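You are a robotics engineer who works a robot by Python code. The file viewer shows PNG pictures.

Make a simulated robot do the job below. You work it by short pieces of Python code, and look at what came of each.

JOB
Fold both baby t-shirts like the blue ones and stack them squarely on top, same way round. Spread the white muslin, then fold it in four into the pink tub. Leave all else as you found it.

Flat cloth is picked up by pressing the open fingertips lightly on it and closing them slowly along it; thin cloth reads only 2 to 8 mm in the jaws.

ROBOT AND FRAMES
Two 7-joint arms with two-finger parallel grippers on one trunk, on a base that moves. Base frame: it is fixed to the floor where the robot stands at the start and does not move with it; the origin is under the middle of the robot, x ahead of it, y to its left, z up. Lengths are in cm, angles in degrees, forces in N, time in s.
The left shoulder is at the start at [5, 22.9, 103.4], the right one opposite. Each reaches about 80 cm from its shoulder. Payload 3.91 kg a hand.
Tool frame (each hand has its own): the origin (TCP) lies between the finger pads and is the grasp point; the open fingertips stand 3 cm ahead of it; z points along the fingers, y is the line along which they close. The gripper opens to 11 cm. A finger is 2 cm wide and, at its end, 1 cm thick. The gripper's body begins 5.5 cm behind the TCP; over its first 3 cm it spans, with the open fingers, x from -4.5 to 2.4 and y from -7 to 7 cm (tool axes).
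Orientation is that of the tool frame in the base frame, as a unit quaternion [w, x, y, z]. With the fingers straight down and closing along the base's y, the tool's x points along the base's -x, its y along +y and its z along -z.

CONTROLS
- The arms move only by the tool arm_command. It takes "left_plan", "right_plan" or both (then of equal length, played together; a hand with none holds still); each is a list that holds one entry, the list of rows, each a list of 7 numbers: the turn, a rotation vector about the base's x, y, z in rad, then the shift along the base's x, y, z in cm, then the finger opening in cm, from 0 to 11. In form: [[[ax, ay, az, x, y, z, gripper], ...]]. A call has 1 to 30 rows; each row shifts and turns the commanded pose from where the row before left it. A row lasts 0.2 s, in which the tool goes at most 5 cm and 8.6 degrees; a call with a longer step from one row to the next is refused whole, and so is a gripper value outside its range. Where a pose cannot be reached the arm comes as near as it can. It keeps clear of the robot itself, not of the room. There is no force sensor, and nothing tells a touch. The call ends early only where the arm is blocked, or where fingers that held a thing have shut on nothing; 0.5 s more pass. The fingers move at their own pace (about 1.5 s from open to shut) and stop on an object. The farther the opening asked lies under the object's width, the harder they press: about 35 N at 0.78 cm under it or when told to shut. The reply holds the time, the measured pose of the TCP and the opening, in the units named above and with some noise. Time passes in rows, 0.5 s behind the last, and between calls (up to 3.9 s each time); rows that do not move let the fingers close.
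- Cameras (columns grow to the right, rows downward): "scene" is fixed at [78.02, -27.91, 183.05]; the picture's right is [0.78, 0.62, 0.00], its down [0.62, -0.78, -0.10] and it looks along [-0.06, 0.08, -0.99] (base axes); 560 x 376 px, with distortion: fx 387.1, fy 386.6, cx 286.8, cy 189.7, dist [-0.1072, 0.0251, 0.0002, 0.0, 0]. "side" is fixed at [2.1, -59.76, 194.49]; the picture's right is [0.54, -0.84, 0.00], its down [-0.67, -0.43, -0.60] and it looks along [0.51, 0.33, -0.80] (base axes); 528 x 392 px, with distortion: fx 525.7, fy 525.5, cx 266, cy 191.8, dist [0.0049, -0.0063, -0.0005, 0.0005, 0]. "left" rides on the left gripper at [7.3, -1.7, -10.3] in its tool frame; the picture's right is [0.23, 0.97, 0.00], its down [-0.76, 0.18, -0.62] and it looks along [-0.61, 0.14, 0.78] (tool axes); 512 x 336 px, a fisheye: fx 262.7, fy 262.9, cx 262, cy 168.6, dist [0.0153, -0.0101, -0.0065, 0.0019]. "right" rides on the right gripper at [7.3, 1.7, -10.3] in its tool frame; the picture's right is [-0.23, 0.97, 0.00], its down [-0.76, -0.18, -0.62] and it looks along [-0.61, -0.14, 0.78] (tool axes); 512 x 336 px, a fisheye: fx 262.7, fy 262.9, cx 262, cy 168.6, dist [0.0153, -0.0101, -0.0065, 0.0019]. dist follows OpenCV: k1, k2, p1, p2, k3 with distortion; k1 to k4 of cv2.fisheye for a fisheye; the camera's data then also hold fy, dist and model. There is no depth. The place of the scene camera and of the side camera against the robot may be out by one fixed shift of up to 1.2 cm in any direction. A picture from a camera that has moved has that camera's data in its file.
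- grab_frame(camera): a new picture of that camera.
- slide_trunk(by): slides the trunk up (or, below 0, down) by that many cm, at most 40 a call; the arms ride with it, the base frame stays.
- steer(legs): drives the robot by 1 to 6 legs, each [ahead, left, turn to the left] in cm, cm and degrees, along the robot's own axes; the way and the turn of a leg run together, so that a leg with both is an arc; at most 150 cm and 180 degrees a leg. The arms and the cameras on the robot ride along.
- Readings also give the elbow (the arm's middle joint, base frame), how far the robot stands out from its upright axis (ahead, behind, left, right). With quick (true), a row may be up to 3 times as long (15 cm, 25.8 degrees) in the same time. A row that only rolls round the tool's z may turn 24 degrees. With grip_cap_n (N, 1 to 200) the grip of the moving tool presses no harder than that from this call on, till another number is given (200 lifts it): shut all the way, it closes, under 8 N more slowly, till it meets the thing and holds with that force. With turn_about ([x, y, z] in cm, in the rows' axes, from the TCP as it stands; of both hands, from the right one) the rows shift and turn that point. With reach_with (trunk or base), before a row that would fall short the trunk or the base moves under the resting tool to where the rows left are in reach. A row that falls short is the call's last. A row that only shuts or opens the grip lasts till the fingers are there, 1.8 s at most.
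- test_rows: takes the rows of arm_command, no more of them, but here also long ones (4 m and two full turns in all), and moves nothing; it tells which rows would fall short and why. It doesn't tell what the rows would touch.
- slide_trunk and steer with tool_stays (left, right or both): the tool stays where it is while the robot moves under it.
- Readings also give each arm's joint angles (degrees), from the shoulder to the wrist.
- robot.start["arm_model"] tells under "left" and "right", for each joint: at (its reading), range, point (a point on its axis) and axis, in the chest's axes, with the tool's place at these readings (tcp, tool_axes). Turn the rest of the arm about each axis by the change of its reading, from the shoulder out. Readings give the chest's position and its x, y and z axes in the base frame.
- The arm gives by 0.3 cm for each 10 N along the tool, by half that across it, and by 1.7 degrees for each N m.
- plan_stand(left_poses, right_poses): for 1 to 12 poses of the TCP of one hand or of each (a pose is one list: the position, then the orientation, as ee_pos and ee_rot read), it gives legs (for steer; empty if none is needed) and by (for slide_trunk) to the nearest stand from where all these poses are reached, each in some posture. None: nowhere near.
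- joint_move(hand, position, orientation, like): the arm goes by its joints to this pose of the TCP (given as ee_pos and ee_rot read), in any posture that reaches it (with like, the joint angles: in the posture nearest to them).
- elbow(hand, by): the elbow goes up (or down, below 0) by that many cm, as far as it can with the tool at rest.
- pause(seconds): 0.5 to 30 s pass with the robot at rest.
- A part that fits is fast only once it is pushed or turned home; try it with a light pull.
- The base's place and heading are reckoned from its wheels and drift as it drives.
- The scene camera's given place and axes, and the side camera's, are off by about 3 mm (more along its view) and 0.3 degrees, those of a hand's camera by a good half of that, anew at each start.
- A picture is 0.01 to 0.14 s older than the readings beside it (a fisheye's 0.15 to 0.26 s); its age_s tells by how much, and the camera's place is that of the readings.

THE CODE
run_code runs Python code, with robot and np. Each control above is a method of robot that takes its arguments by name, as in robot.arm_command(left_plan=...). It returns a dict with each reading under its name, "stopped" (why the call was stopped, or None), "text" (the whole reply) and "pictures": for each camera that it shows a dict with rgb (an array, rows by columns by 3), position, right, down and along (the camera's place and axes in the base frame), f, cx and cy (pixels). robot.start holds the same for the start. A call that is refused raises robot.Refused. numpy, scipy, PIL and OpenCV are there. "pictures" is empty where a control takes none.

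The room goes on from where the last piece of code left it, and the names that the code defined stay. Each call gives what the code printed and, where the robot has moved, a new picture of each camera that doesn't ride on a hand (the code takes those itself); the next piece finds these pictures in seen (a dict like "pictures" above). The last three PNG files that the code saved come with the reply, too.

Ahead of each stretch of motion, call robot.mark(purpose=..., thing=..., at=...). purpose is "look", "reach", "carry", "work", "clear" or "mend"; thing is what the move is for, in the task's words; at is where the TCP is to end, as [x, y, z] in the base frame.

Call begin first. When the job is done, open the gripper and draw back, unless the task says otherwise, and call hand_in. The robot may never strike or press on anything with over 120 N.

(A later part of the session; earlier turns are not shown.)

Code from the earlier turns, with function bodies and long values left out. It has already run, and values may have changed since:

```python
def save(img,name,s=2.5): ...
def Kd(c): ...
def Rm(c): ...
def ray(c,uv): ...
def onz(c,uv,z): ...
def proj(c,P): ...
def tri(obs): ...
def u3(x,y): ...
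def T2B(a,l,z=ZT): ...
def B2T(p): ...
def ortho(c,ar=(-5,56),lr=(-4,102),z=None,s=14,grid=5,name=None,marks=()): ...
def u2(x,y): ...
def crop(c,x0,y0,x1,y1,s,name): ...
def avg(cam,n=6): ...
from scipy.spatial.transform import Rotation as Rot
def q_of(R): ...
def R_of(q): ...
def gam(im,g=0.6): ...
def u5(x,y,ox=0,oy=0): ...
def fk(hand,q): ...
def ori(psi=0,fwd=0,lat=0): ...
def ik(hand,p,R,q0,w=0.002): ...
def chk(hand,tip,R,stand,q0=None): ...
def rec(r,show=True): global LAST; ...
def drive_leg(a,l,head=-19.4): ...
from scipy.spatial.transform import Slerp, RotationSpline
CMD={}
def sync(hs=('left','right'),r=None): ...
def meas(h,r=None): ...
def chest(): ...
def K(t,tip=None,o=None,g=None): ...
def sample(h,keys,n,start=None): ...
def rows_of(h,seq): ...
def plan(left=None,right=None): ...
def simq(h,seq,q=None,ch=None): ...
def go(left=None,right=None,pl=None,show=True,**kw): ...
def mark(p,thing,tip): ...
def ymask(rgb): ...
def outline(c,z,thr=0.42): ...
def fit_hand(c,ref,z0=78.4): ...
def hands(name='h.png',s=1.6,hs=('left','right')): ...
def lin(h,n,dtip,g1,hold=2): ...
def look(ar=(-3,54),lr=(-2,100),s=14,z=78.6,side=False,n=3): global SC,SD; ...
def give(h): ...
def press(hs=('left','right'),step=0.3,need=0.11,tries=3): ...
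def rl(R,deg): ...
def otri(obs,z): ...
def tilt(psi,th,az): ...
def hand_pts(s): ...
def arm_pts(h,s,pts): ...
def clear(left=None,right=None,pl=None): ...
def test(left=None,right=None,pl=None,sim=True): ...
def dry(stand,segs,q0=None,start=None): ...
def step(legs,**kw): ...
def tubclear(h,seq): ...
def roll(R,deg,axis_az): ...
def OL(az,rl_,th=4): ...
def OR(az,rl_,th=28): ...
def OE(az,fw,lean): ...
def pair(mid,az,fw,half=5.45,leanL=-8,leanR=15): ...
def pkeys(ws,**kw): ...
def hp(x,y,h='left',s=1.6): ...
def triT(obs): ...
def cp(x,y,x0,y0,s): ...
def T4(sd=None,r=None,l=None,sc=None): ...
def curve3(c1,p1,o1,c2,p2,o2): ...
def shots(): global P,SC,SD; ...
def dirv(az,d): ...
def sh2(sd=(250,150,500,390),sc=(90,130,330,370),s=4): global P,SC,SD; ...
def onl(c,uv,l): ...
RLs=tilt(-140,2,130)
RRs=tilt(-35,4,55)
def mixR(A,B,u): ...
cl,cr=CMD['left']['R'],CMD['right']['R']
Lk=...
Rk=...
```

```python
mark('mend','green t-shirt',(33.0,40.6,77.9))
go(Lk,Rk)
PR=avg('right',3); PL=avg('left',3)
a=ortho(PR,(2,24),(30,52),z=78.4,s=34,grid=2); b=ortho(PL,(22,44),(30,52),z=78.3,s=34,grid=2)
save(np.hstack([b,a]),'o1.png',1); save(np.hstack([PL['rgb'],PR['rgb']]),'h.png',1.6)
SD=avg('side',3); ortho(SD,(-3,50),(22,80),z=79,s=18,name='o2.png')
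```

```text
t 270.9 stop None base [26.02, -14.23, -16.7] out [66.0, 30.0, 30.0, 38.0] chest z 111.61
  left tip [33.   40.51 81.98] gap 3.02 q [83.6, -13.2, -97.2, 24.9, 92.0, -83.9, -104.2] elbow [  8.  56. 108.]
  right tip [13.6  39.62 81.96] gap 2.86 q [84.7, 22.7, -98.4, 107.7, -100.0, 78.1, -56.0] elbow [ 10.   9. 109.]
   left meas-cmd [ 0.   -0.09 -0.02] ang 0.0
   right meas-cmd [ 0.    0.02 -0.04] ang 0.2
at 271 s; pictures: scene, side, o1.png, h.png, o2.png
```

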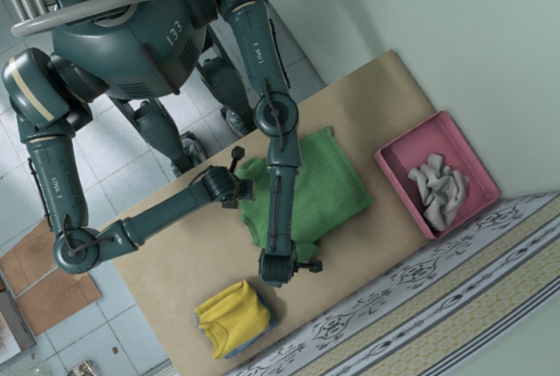

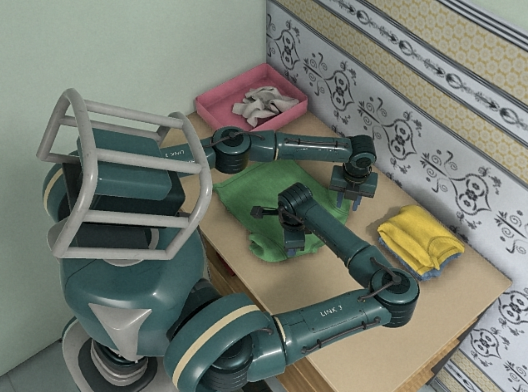

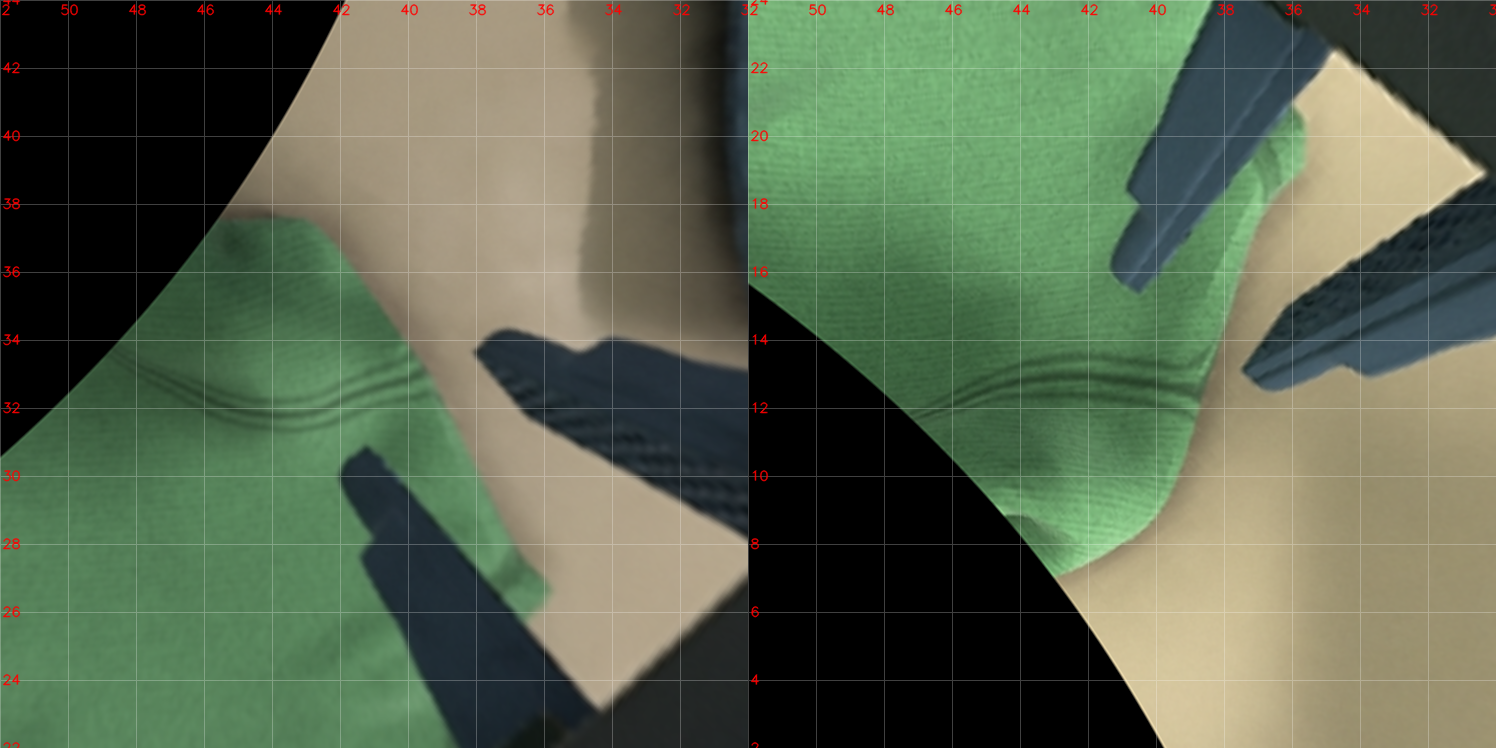

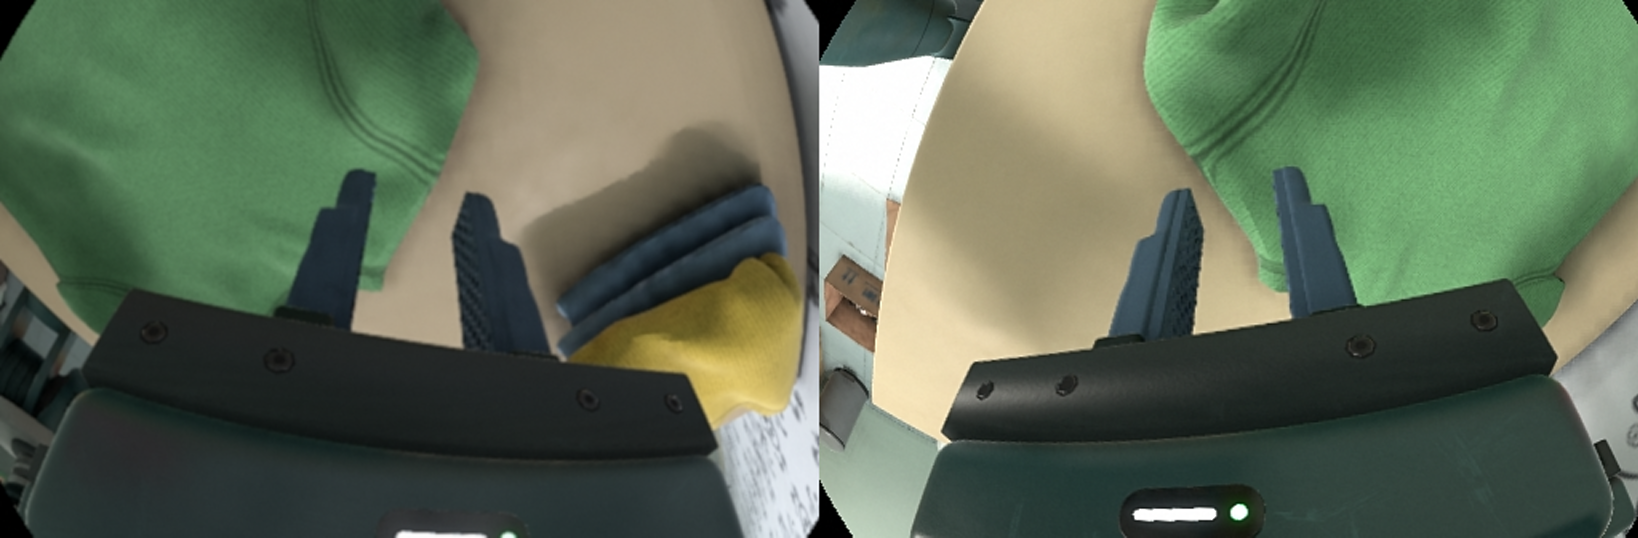

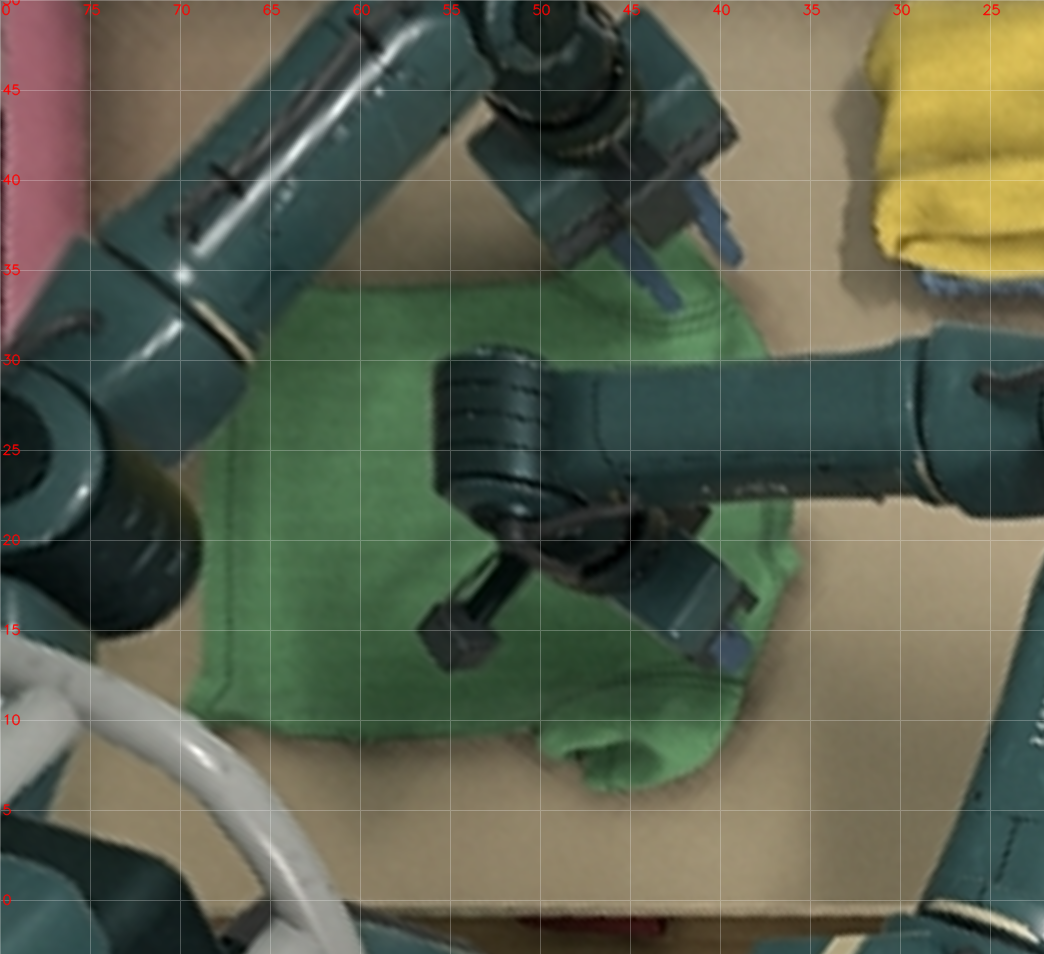

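```python
RLs=tilt(-150,2,120); RRs=tilt(-22,4,68)
go([K(5,(32.45,40.5,77.7),RLs,3.0)],[K(5,(13.05,39.8,77.95),RRs,3.0)]); press(step=0.2)
P=hands('h.png')
```

```text
t 272.4 stop None base [26.02, -14.23, -16.7] out [66.0, 30.0, 30.0, 38.0] chest z 111.62
  left tip [32.49 40.4  77.72] gap 3.02 q [79.0, -14.6, -97.7, 22.3, 89.6, -80.2, -114.9] elbow [  8.  55. 106.]
  right tip [13.03 39.89 78.01] gap 2.85 q [81.2, 21.5, -102.0, 105.8, -103.8, 74.2, -68.4] elbow [ 10.   9. 107.]
   left meas-cmd [ 0.04 -0.1   0.02] ang 0.1
   right meas-cmd [-0.02  0.09  0.06] ang 0.2
{'left': (0.2, array([32.49, 40.42, 77.7 ])), 'right': (0.25, array([13.03, 39.89, 78.  ]))}
at 273 s; pictures: scene, side, h.png
```

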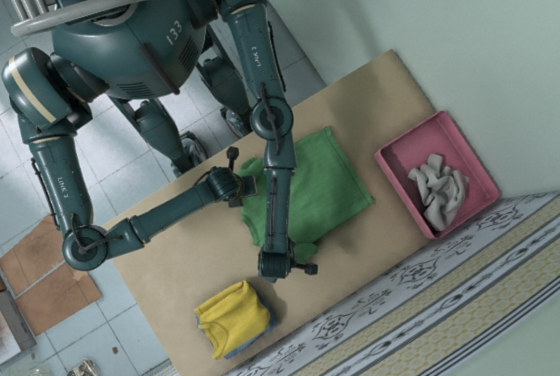

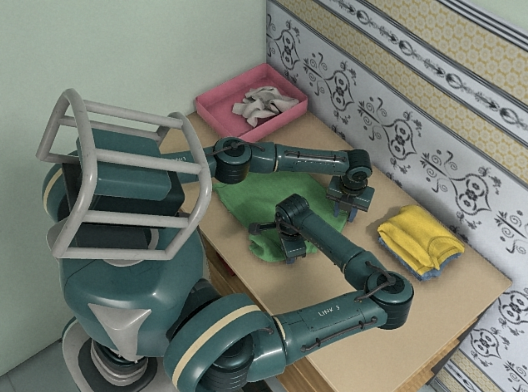

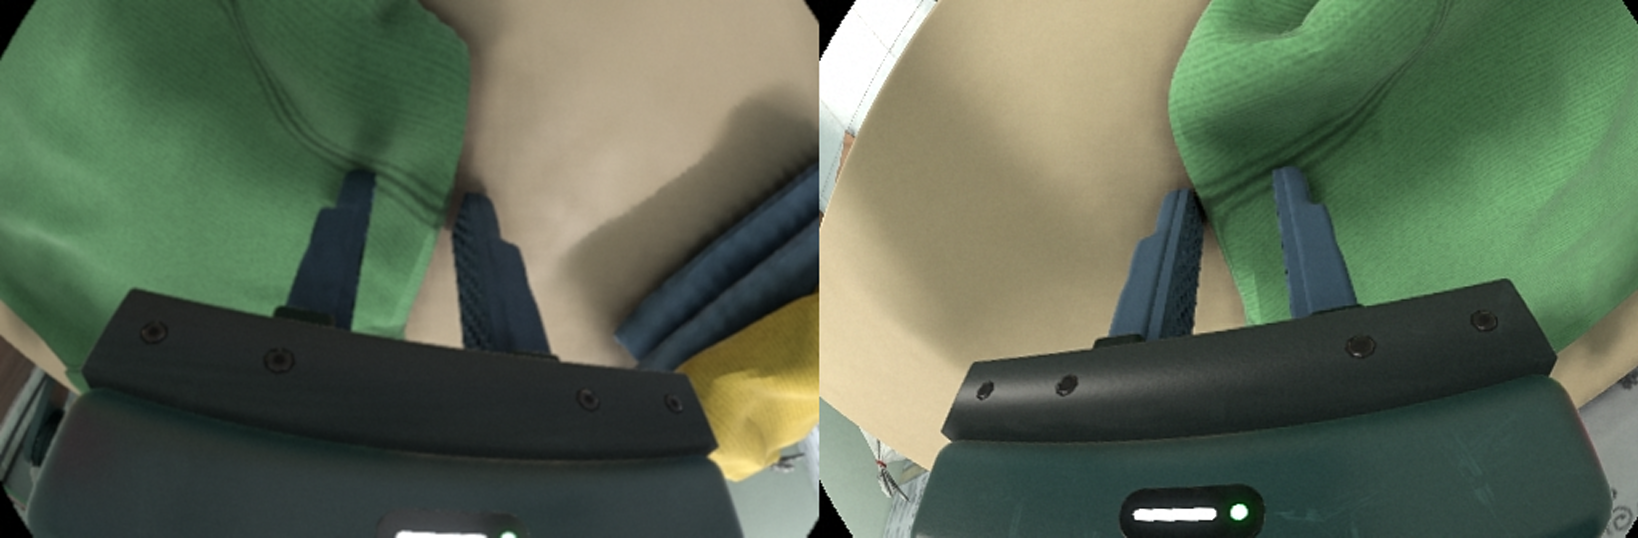

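```python
go(pl={'left':lin('left',6,dirv(120,1.35),0),'right':lin('right',6,dirv(68,1.3),0)})
Lk=[K(3,(31.8,43,83),(-152,3,3)),K(8,(31.7,49,93),(-156,8,8)),K(11,(31.7,53,98),(-158,10,10))]
Rk=[K(3,(13.5,42.4,83.2),(-20,3,6)),K(8,(13.3,48.5,93.2),(-18,10,14)),K(11,(13.2,52.6,98.2),(-18,14,18))]
test(Lk,Rk)
```

```text
t 274.5 stop None base [26.02, -14.23, -16.7] out [66.0, 30.0, 30.0, 37.0] chest z 111.52
  left tip [31.86 41.55 77.76] gap 0.43 q [81.1, -8.6, -102.1, 33.4, 93.3, -78.6, -110.0] elbow [  9.  58. 106.]
  right tip [13.53 41.03 78.02] gap 0.35 q [81.1, 19.5, -101.5, 103.3, -103.3, 74.2, -69.3] elbow [ 10.  10. 106.]
   left meas-cmd [ 0.08 -0.12  0.26] ang 0.2
   right meas-cmd [-0.01  0.03  0.27] ang 0.3
left rows 11 max step 2.42 max turn 1.6
  ik err 0.0 end q [ 105.   16. -100.   70.   92.  -91. -108.] elbow l range 60 71 end elbow [  7.  71. 119.]
right rows 11 max step 2.41 max turn 2.1
  ik err 0.0 end q [ 98.   9. -85. 105. -97.  79. -62.] elbow l range 10 16 end elbow [ 11.  16. 116.]
every row is in reach
clear: arms 3.4 (row 0), left wall 21.0, back wall 11.7, lowest body z 87.4
at 275 s; pictures: scene, side
```

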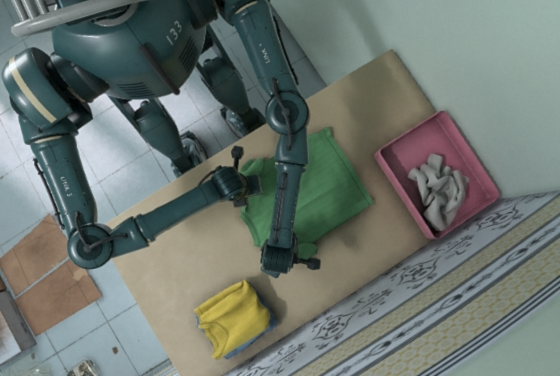

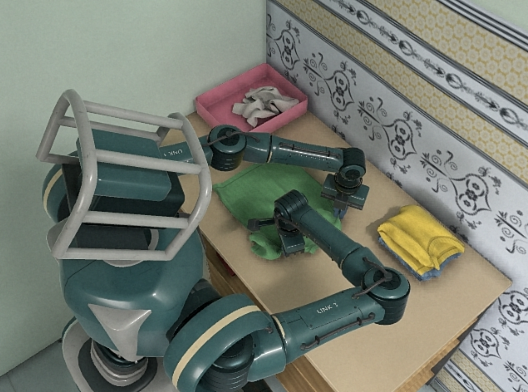

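```python
go(Lk,Rk)
sh2(sd=(200,80,420,300),sc=(190,60,430,300),s=4)
```

```text
t 277.3 stop None base [26.02, -14.23, -16.7] out [64.0, 30.0, 36.0, 31.0] chest z 111.58
  left tip [31.76 52.93 97.97] gap 0.4 q [104.9, 16.0, -100.0, 70.4, 91.6, -90.5, -107.5] elbow [  7.  71. 119.]
  right tip [13.18 52.64 98.16] gap 0.24 q [98.3, 8.7, -85.0, 104.9, -96.7, 78.7, -61.4] elbow [ 11.  16. 116.]
   left meas-cmd [ 0.06 -0.07 -0.03] ang 0.4
   right meas-cmd [-0.02  0.04 -0.04] ang 0.2
at 277 s; pictures: scene, side, h.png, c2.png, c1.png
```

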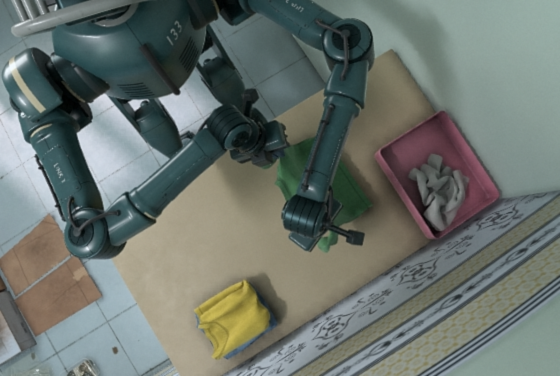

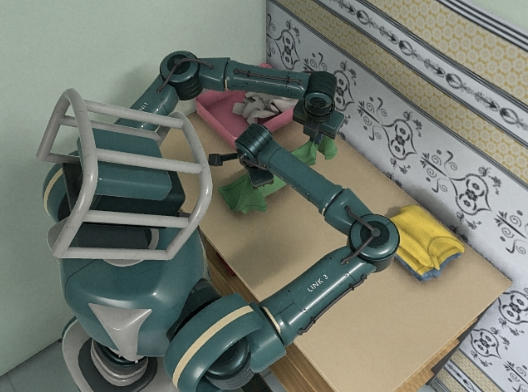

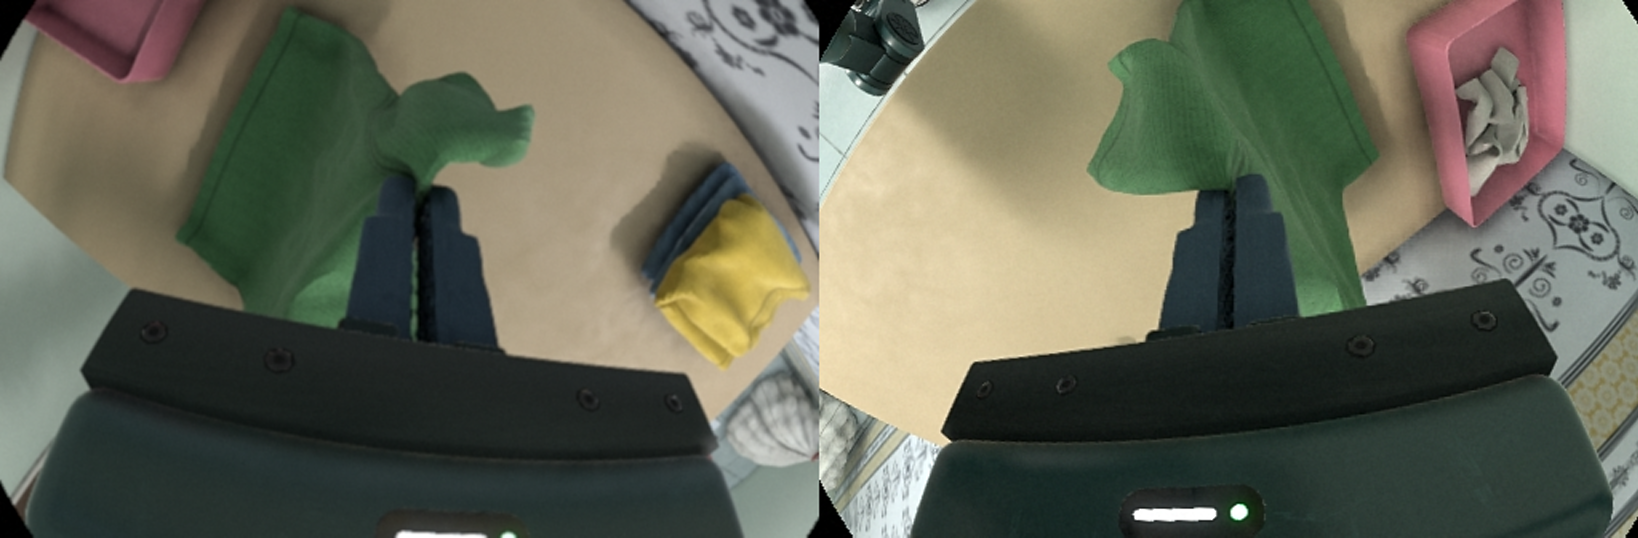

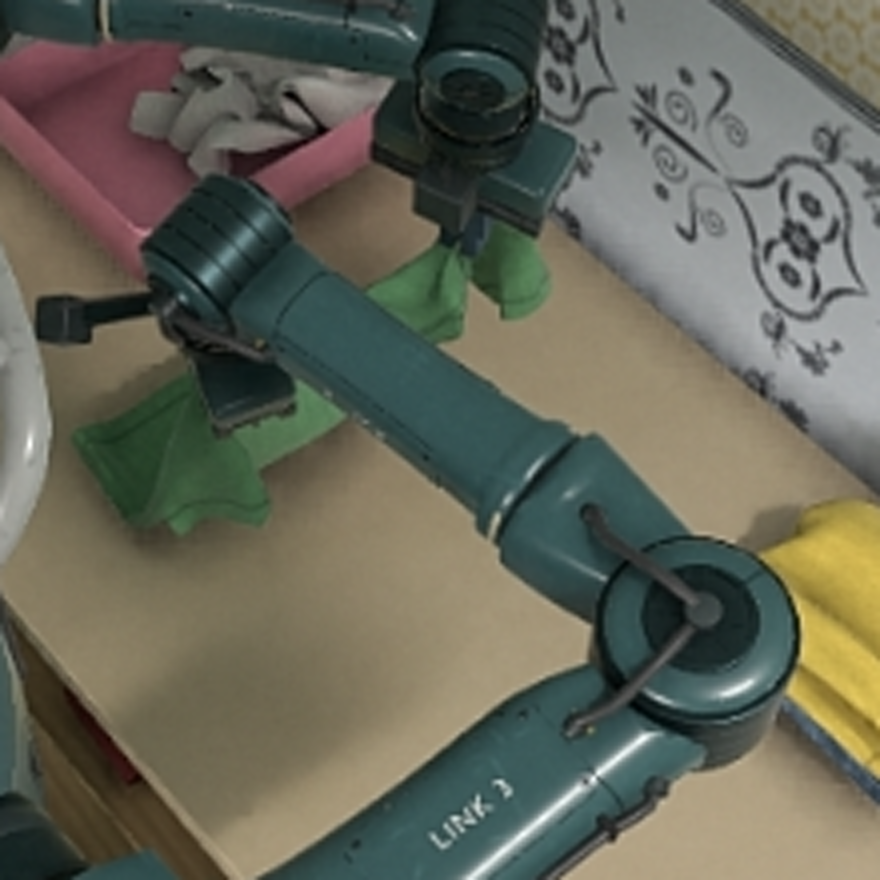

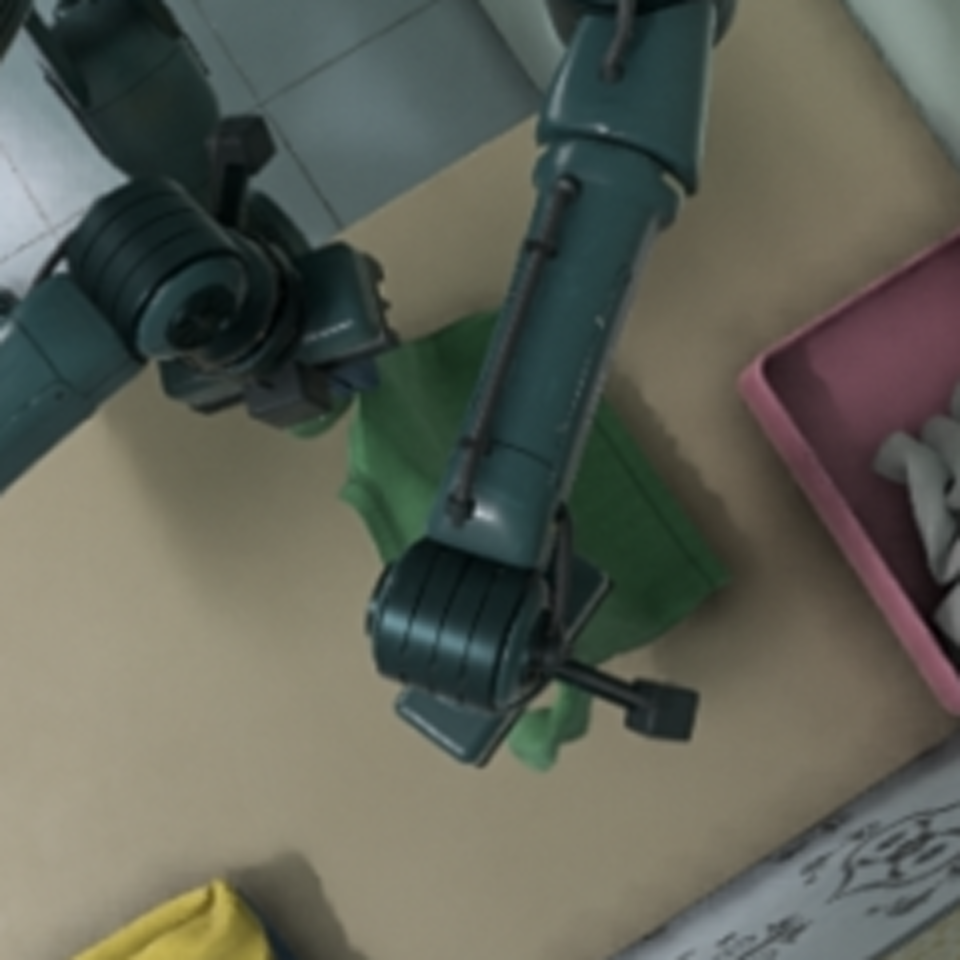

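```python
Lk=[K(5,(31.5,48,91),(-153,16,16)),K(9,(31,43.5,85.5),(-148,20,18))]
Rk=[K(5,(12.9,47.6,91.3),(-22,8,22)),K(9,(12.4,43.1,86),(-28,4,24))]
test(Lk,Rk); go(Lk,Rk)
look(ar=(-3,50),lr=(22,80),s=18,z=80,side=True); P=hands('h.png')
```

```text
left rows 9 max step 1.84 max turn 1.9
  ik err 0.0 end q [  94.   -1. -109.   68.   76.  -82.  -79.] elbow l range 62 71 end elbow [  9.  62. 113.]
right rows 9 max step 1.78 max turn 2.0
  ik err 0.0 end q [  81.   32.  -91.  117. -103.   64.  -63.] elbow l range 4 15 end elbow [  8.   4. 107.]
every row is in reach
clear: arms 1.4 (row 8), left wall 21.6, back wall 14.1, lowest body z 91.0
t 281.0 stop None base [26.02, -14.23, -16.7] out [59.0, 30.0, 30.0, 43.0] chest z 111.57
  left tip [31.   43.47 85.45] gap 0.4 q [94.0, -1.1, -109.0, 67.8, 76.0, -82.3, -78.9] elbow [  9.  62. 113.]
  right tip [12.33 43.14 86.  ] gap 0.24 q [80.8, 31.6, -90.9, 117.4, -103.2, 64.3, -62.4] elbow [  8.   4. 107.]
   left meas-cmd [-0.   -0.03 -0.05] ang 0.2
   right meas-cmd [-0.07  0.04 -0.  ] ang 0.2
at 281 s; pictures: scene, side, o1.png, o2.png, h.png
```

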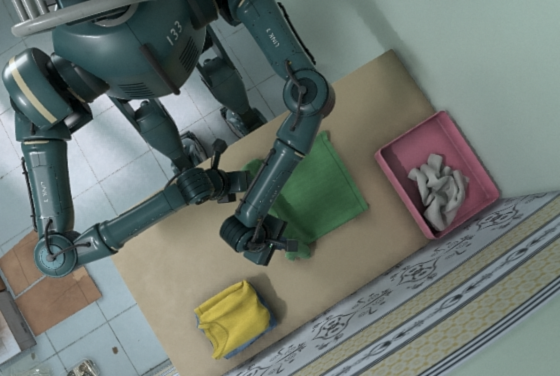

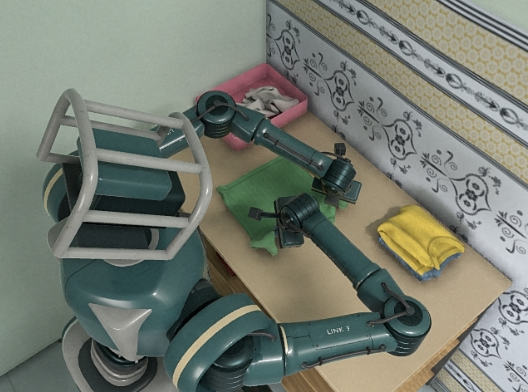

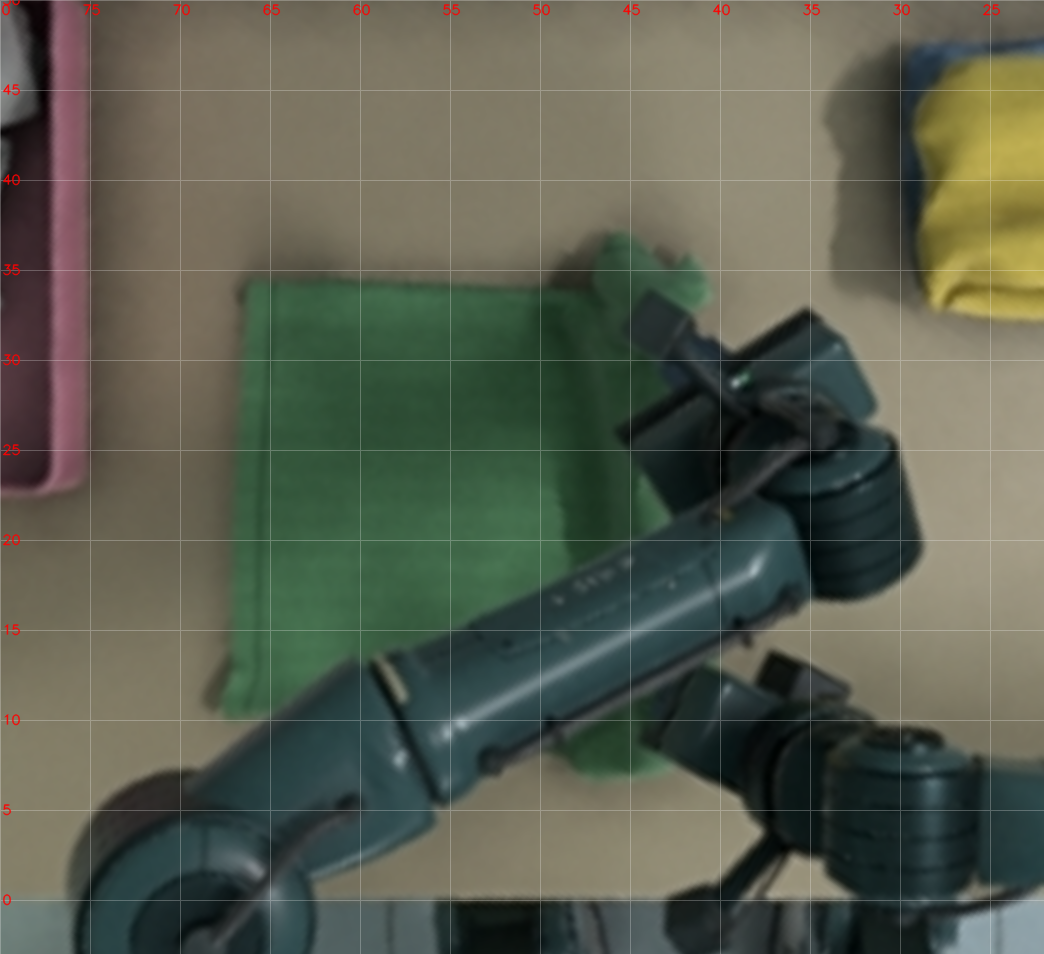

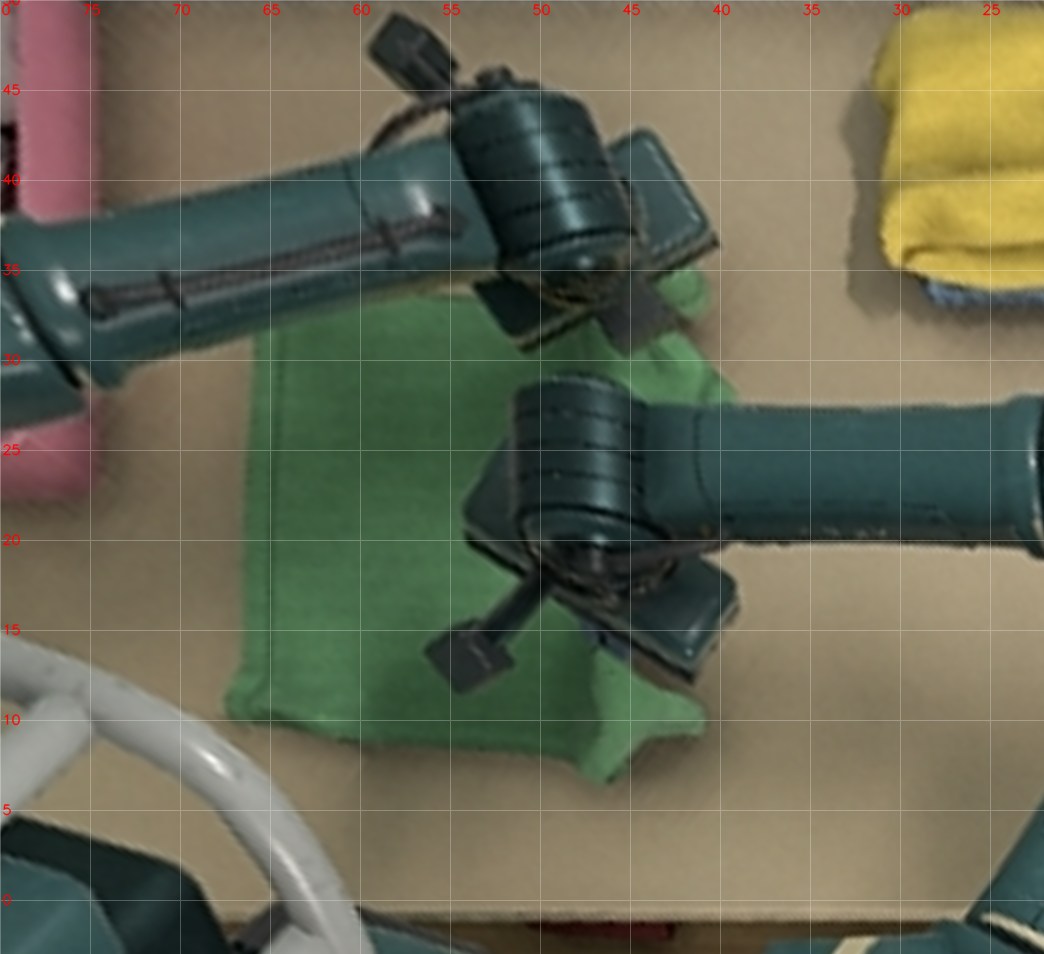

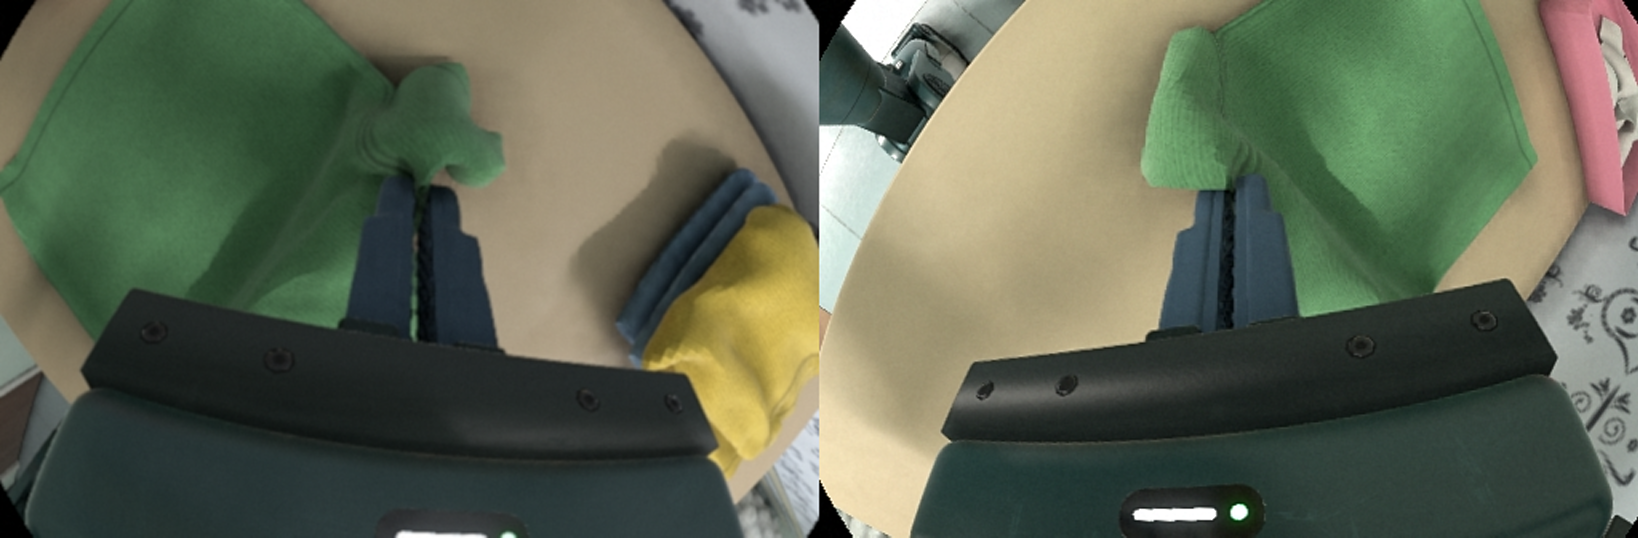

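```python
Lk1=[K(3,(28.5,43,83),(-148,12,15)),K(7,(25,42.3,79.6),(-146,2,12))]
Rk1=[K(3,(10.6,43,87.8),(-28,8,22)),K(7,(8.6,43,88.3),(-28,12,20))]
test(Lk1,Rk1); go(Lk1,Rk1)
look(ar=(-3,50),lr=(22,80),s=18,z=79,side=True); P=hands('h.png')
```

```text
left rows 7 max step 1.15 max turn 2.7
  ik err 0.0 end q [  86.   -0. -106.   65.   86.  -84.  -82.] elbow l range 62 63 end elbow [  9.  63. 109.]
right rows 7 max step 1.05 max turn 1.4
  ik err 0.0 end q [  85.   28.  -92.  129. -112.   73.  -46.] elbow l range 4 6 end elbow [  9.   6. 109.]
every row is in reach
clear: arms 2.1 (row 1), left wall 29.5, back wall 18.0, lowest body z 86.5
t 283.2 stop None base [26.02, -14.23, -16.7] out [58.0, 30.0, 30.0, 41.0] chest z 111.84
  left tip [25.05 42.25 79.65] gap 0.39 q [86.2, -0.4, -105.8, 65.0, 86.1, -83.8, -81.8] elbow [  9.  63. 109.]
  right tip [ 8.59 43.03 88.3 ] gap 0.24 q [85.0, 28.0, -92.2, 128.3, -112.3, 72.9, -46.4] elbow [  9.   6. 109.]
   left meas-cmd [ 0.05 -0.05  0.05] ang 0.2
   right meas-cmd [-0.01  0.03  0.  ] ang 0.2
at 283 s; pictures: scene, side, o1.png, o2.png, h.png
```

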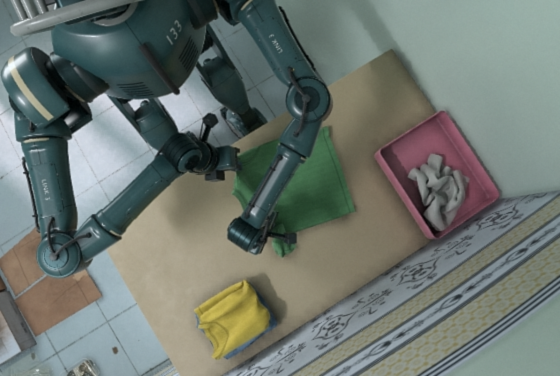

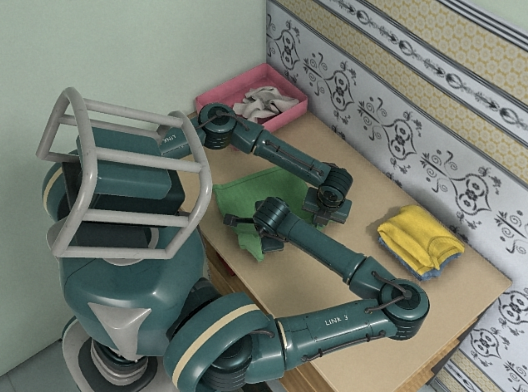

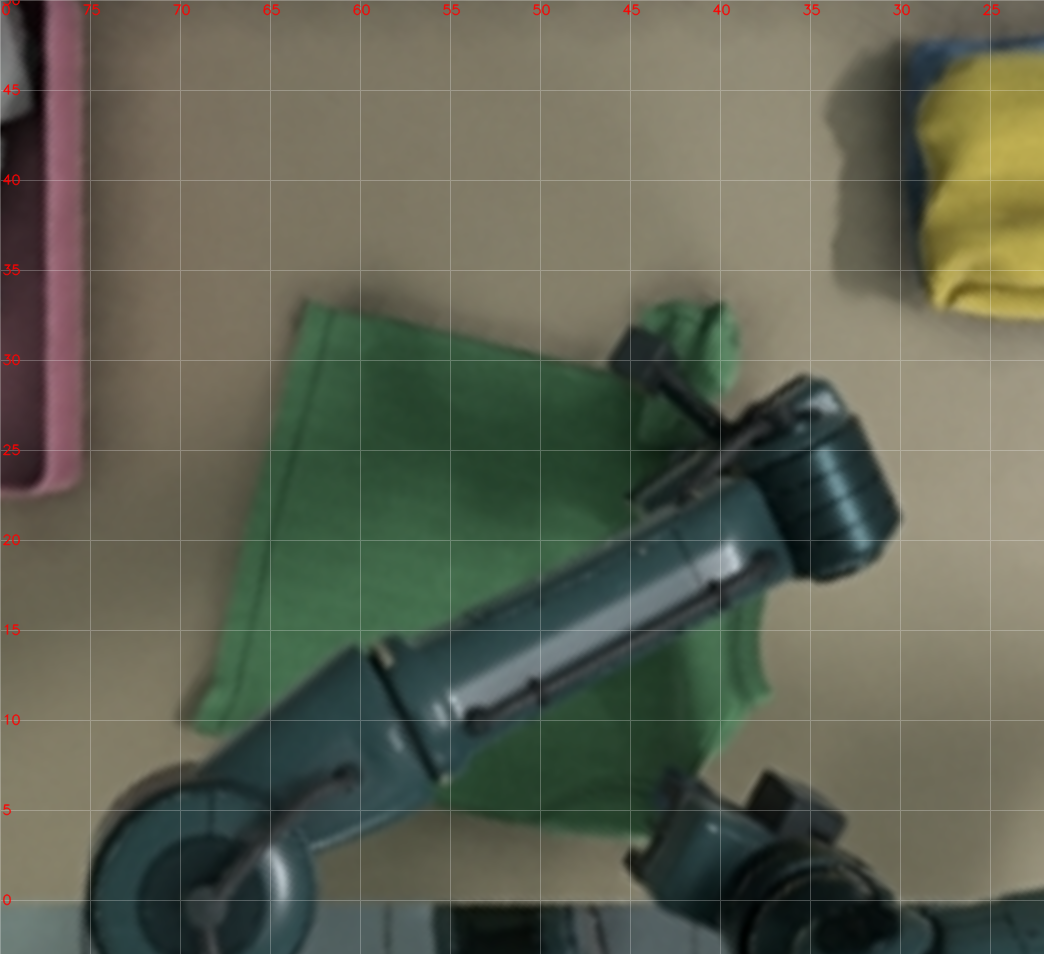

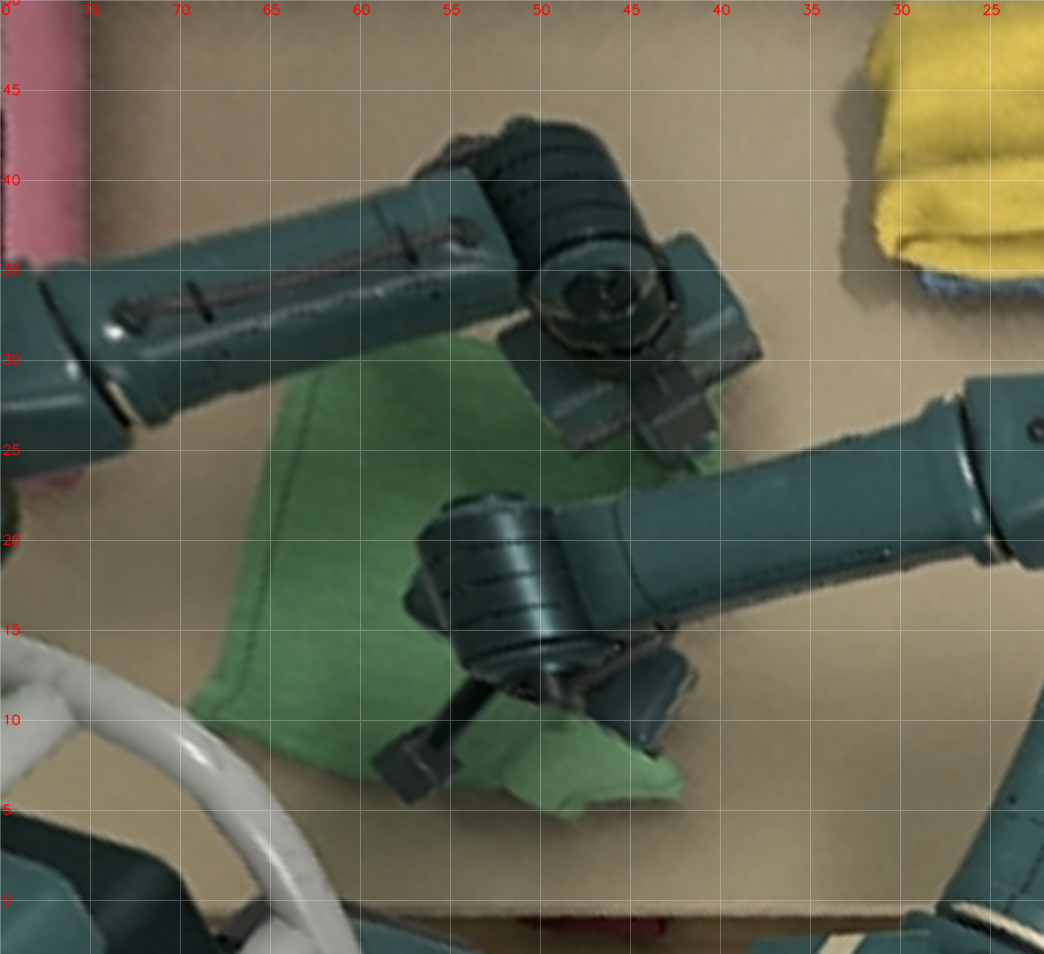

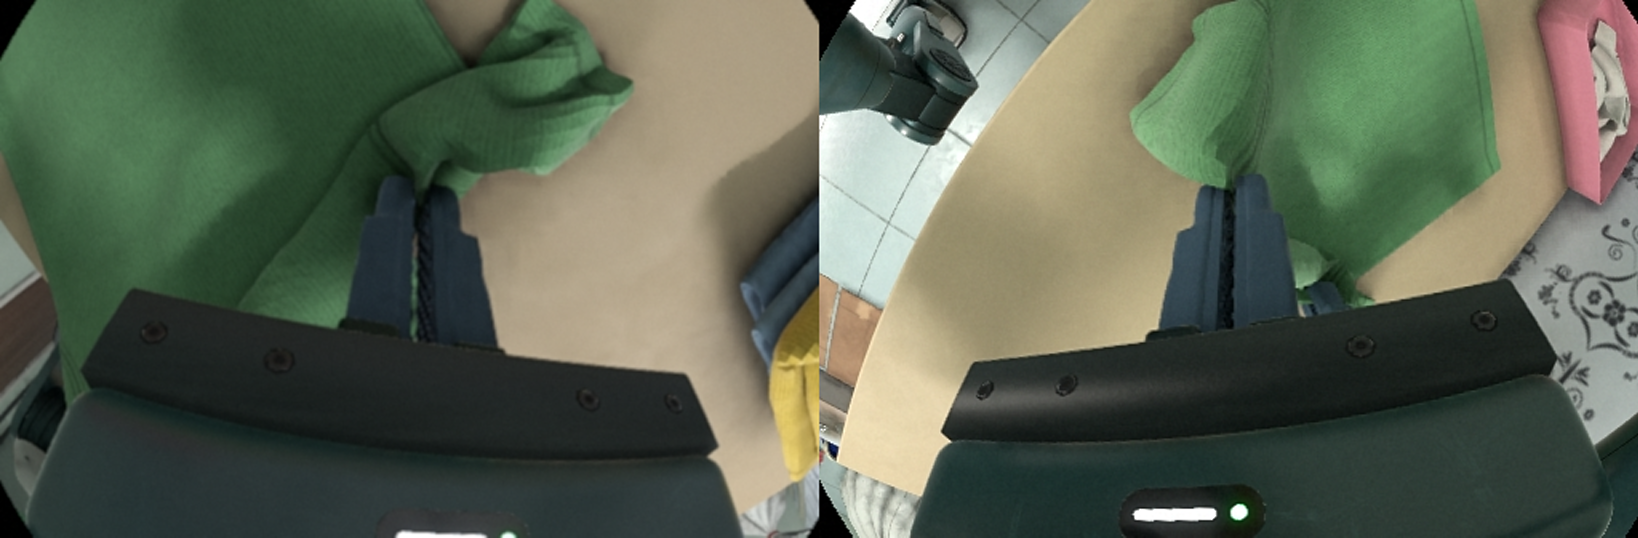

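```python
Lk2=[K(3,(27.3,40.3,79.8),(-147,2,8)),K(8,(32.3,38.6,79.6),(-150,4,2))]
Rk2=[K(3,(10.0,41.3,85.5),(-27,10,18)),K(8,(14.0,38.8,80.0),(-24,8,12))]
test(Lk2,Rk2); go(Lk2,Rk2)
look(ar=(-3,50),lr=(22,80),s=18,z=79,side=True); P=hands('h.png')
```

```text
left rows 8 max step 1.11 max turn 1.4
  ik err 0.0 end q [  82.  -10. -101.   37.   89.  -77. -104.] elbow l range 57 62 end elbow [  8.  57. 107.]
right rows 8 max step 1.58 max turn 1.4
  ik err 0.0 end q [  80.   30. -100.  114. -112.   68.  -65.] elbow l range 5 5 end elbow [  8.   5. 107.]
every row is in reach
clear: arms 3.6 (row 0), left wall 30.2, back wall 12.2, lowest body z 86.7
t 285.5 stop None base [26.02, -14.23, -16.7] out [65.0, 30.0, 30.0, 43.0] chest z 111.84
  left tip [32.22 38.55 79.54] gap 0.39 q [81.8, -10.3, -99.4, 36.5, 87.4, -77.4, -104.4] elbow [  8.  57. 107.]
  right tip [14.01 38.87 79.97] gap 0.24 q [79.9, 30.3, -99.3, 114.3, -112.0, 68.5, -65.4] elbow [  8.   5. 107.]
   left meas-cmd [-0.08 -0.05 -0.06] ang 0.3
   right meas-cmd [ 0.01  0.07 -0.03] ang 0.2
at 285 s; pictures: scene, side, o1.png, o2.png, h.png
```

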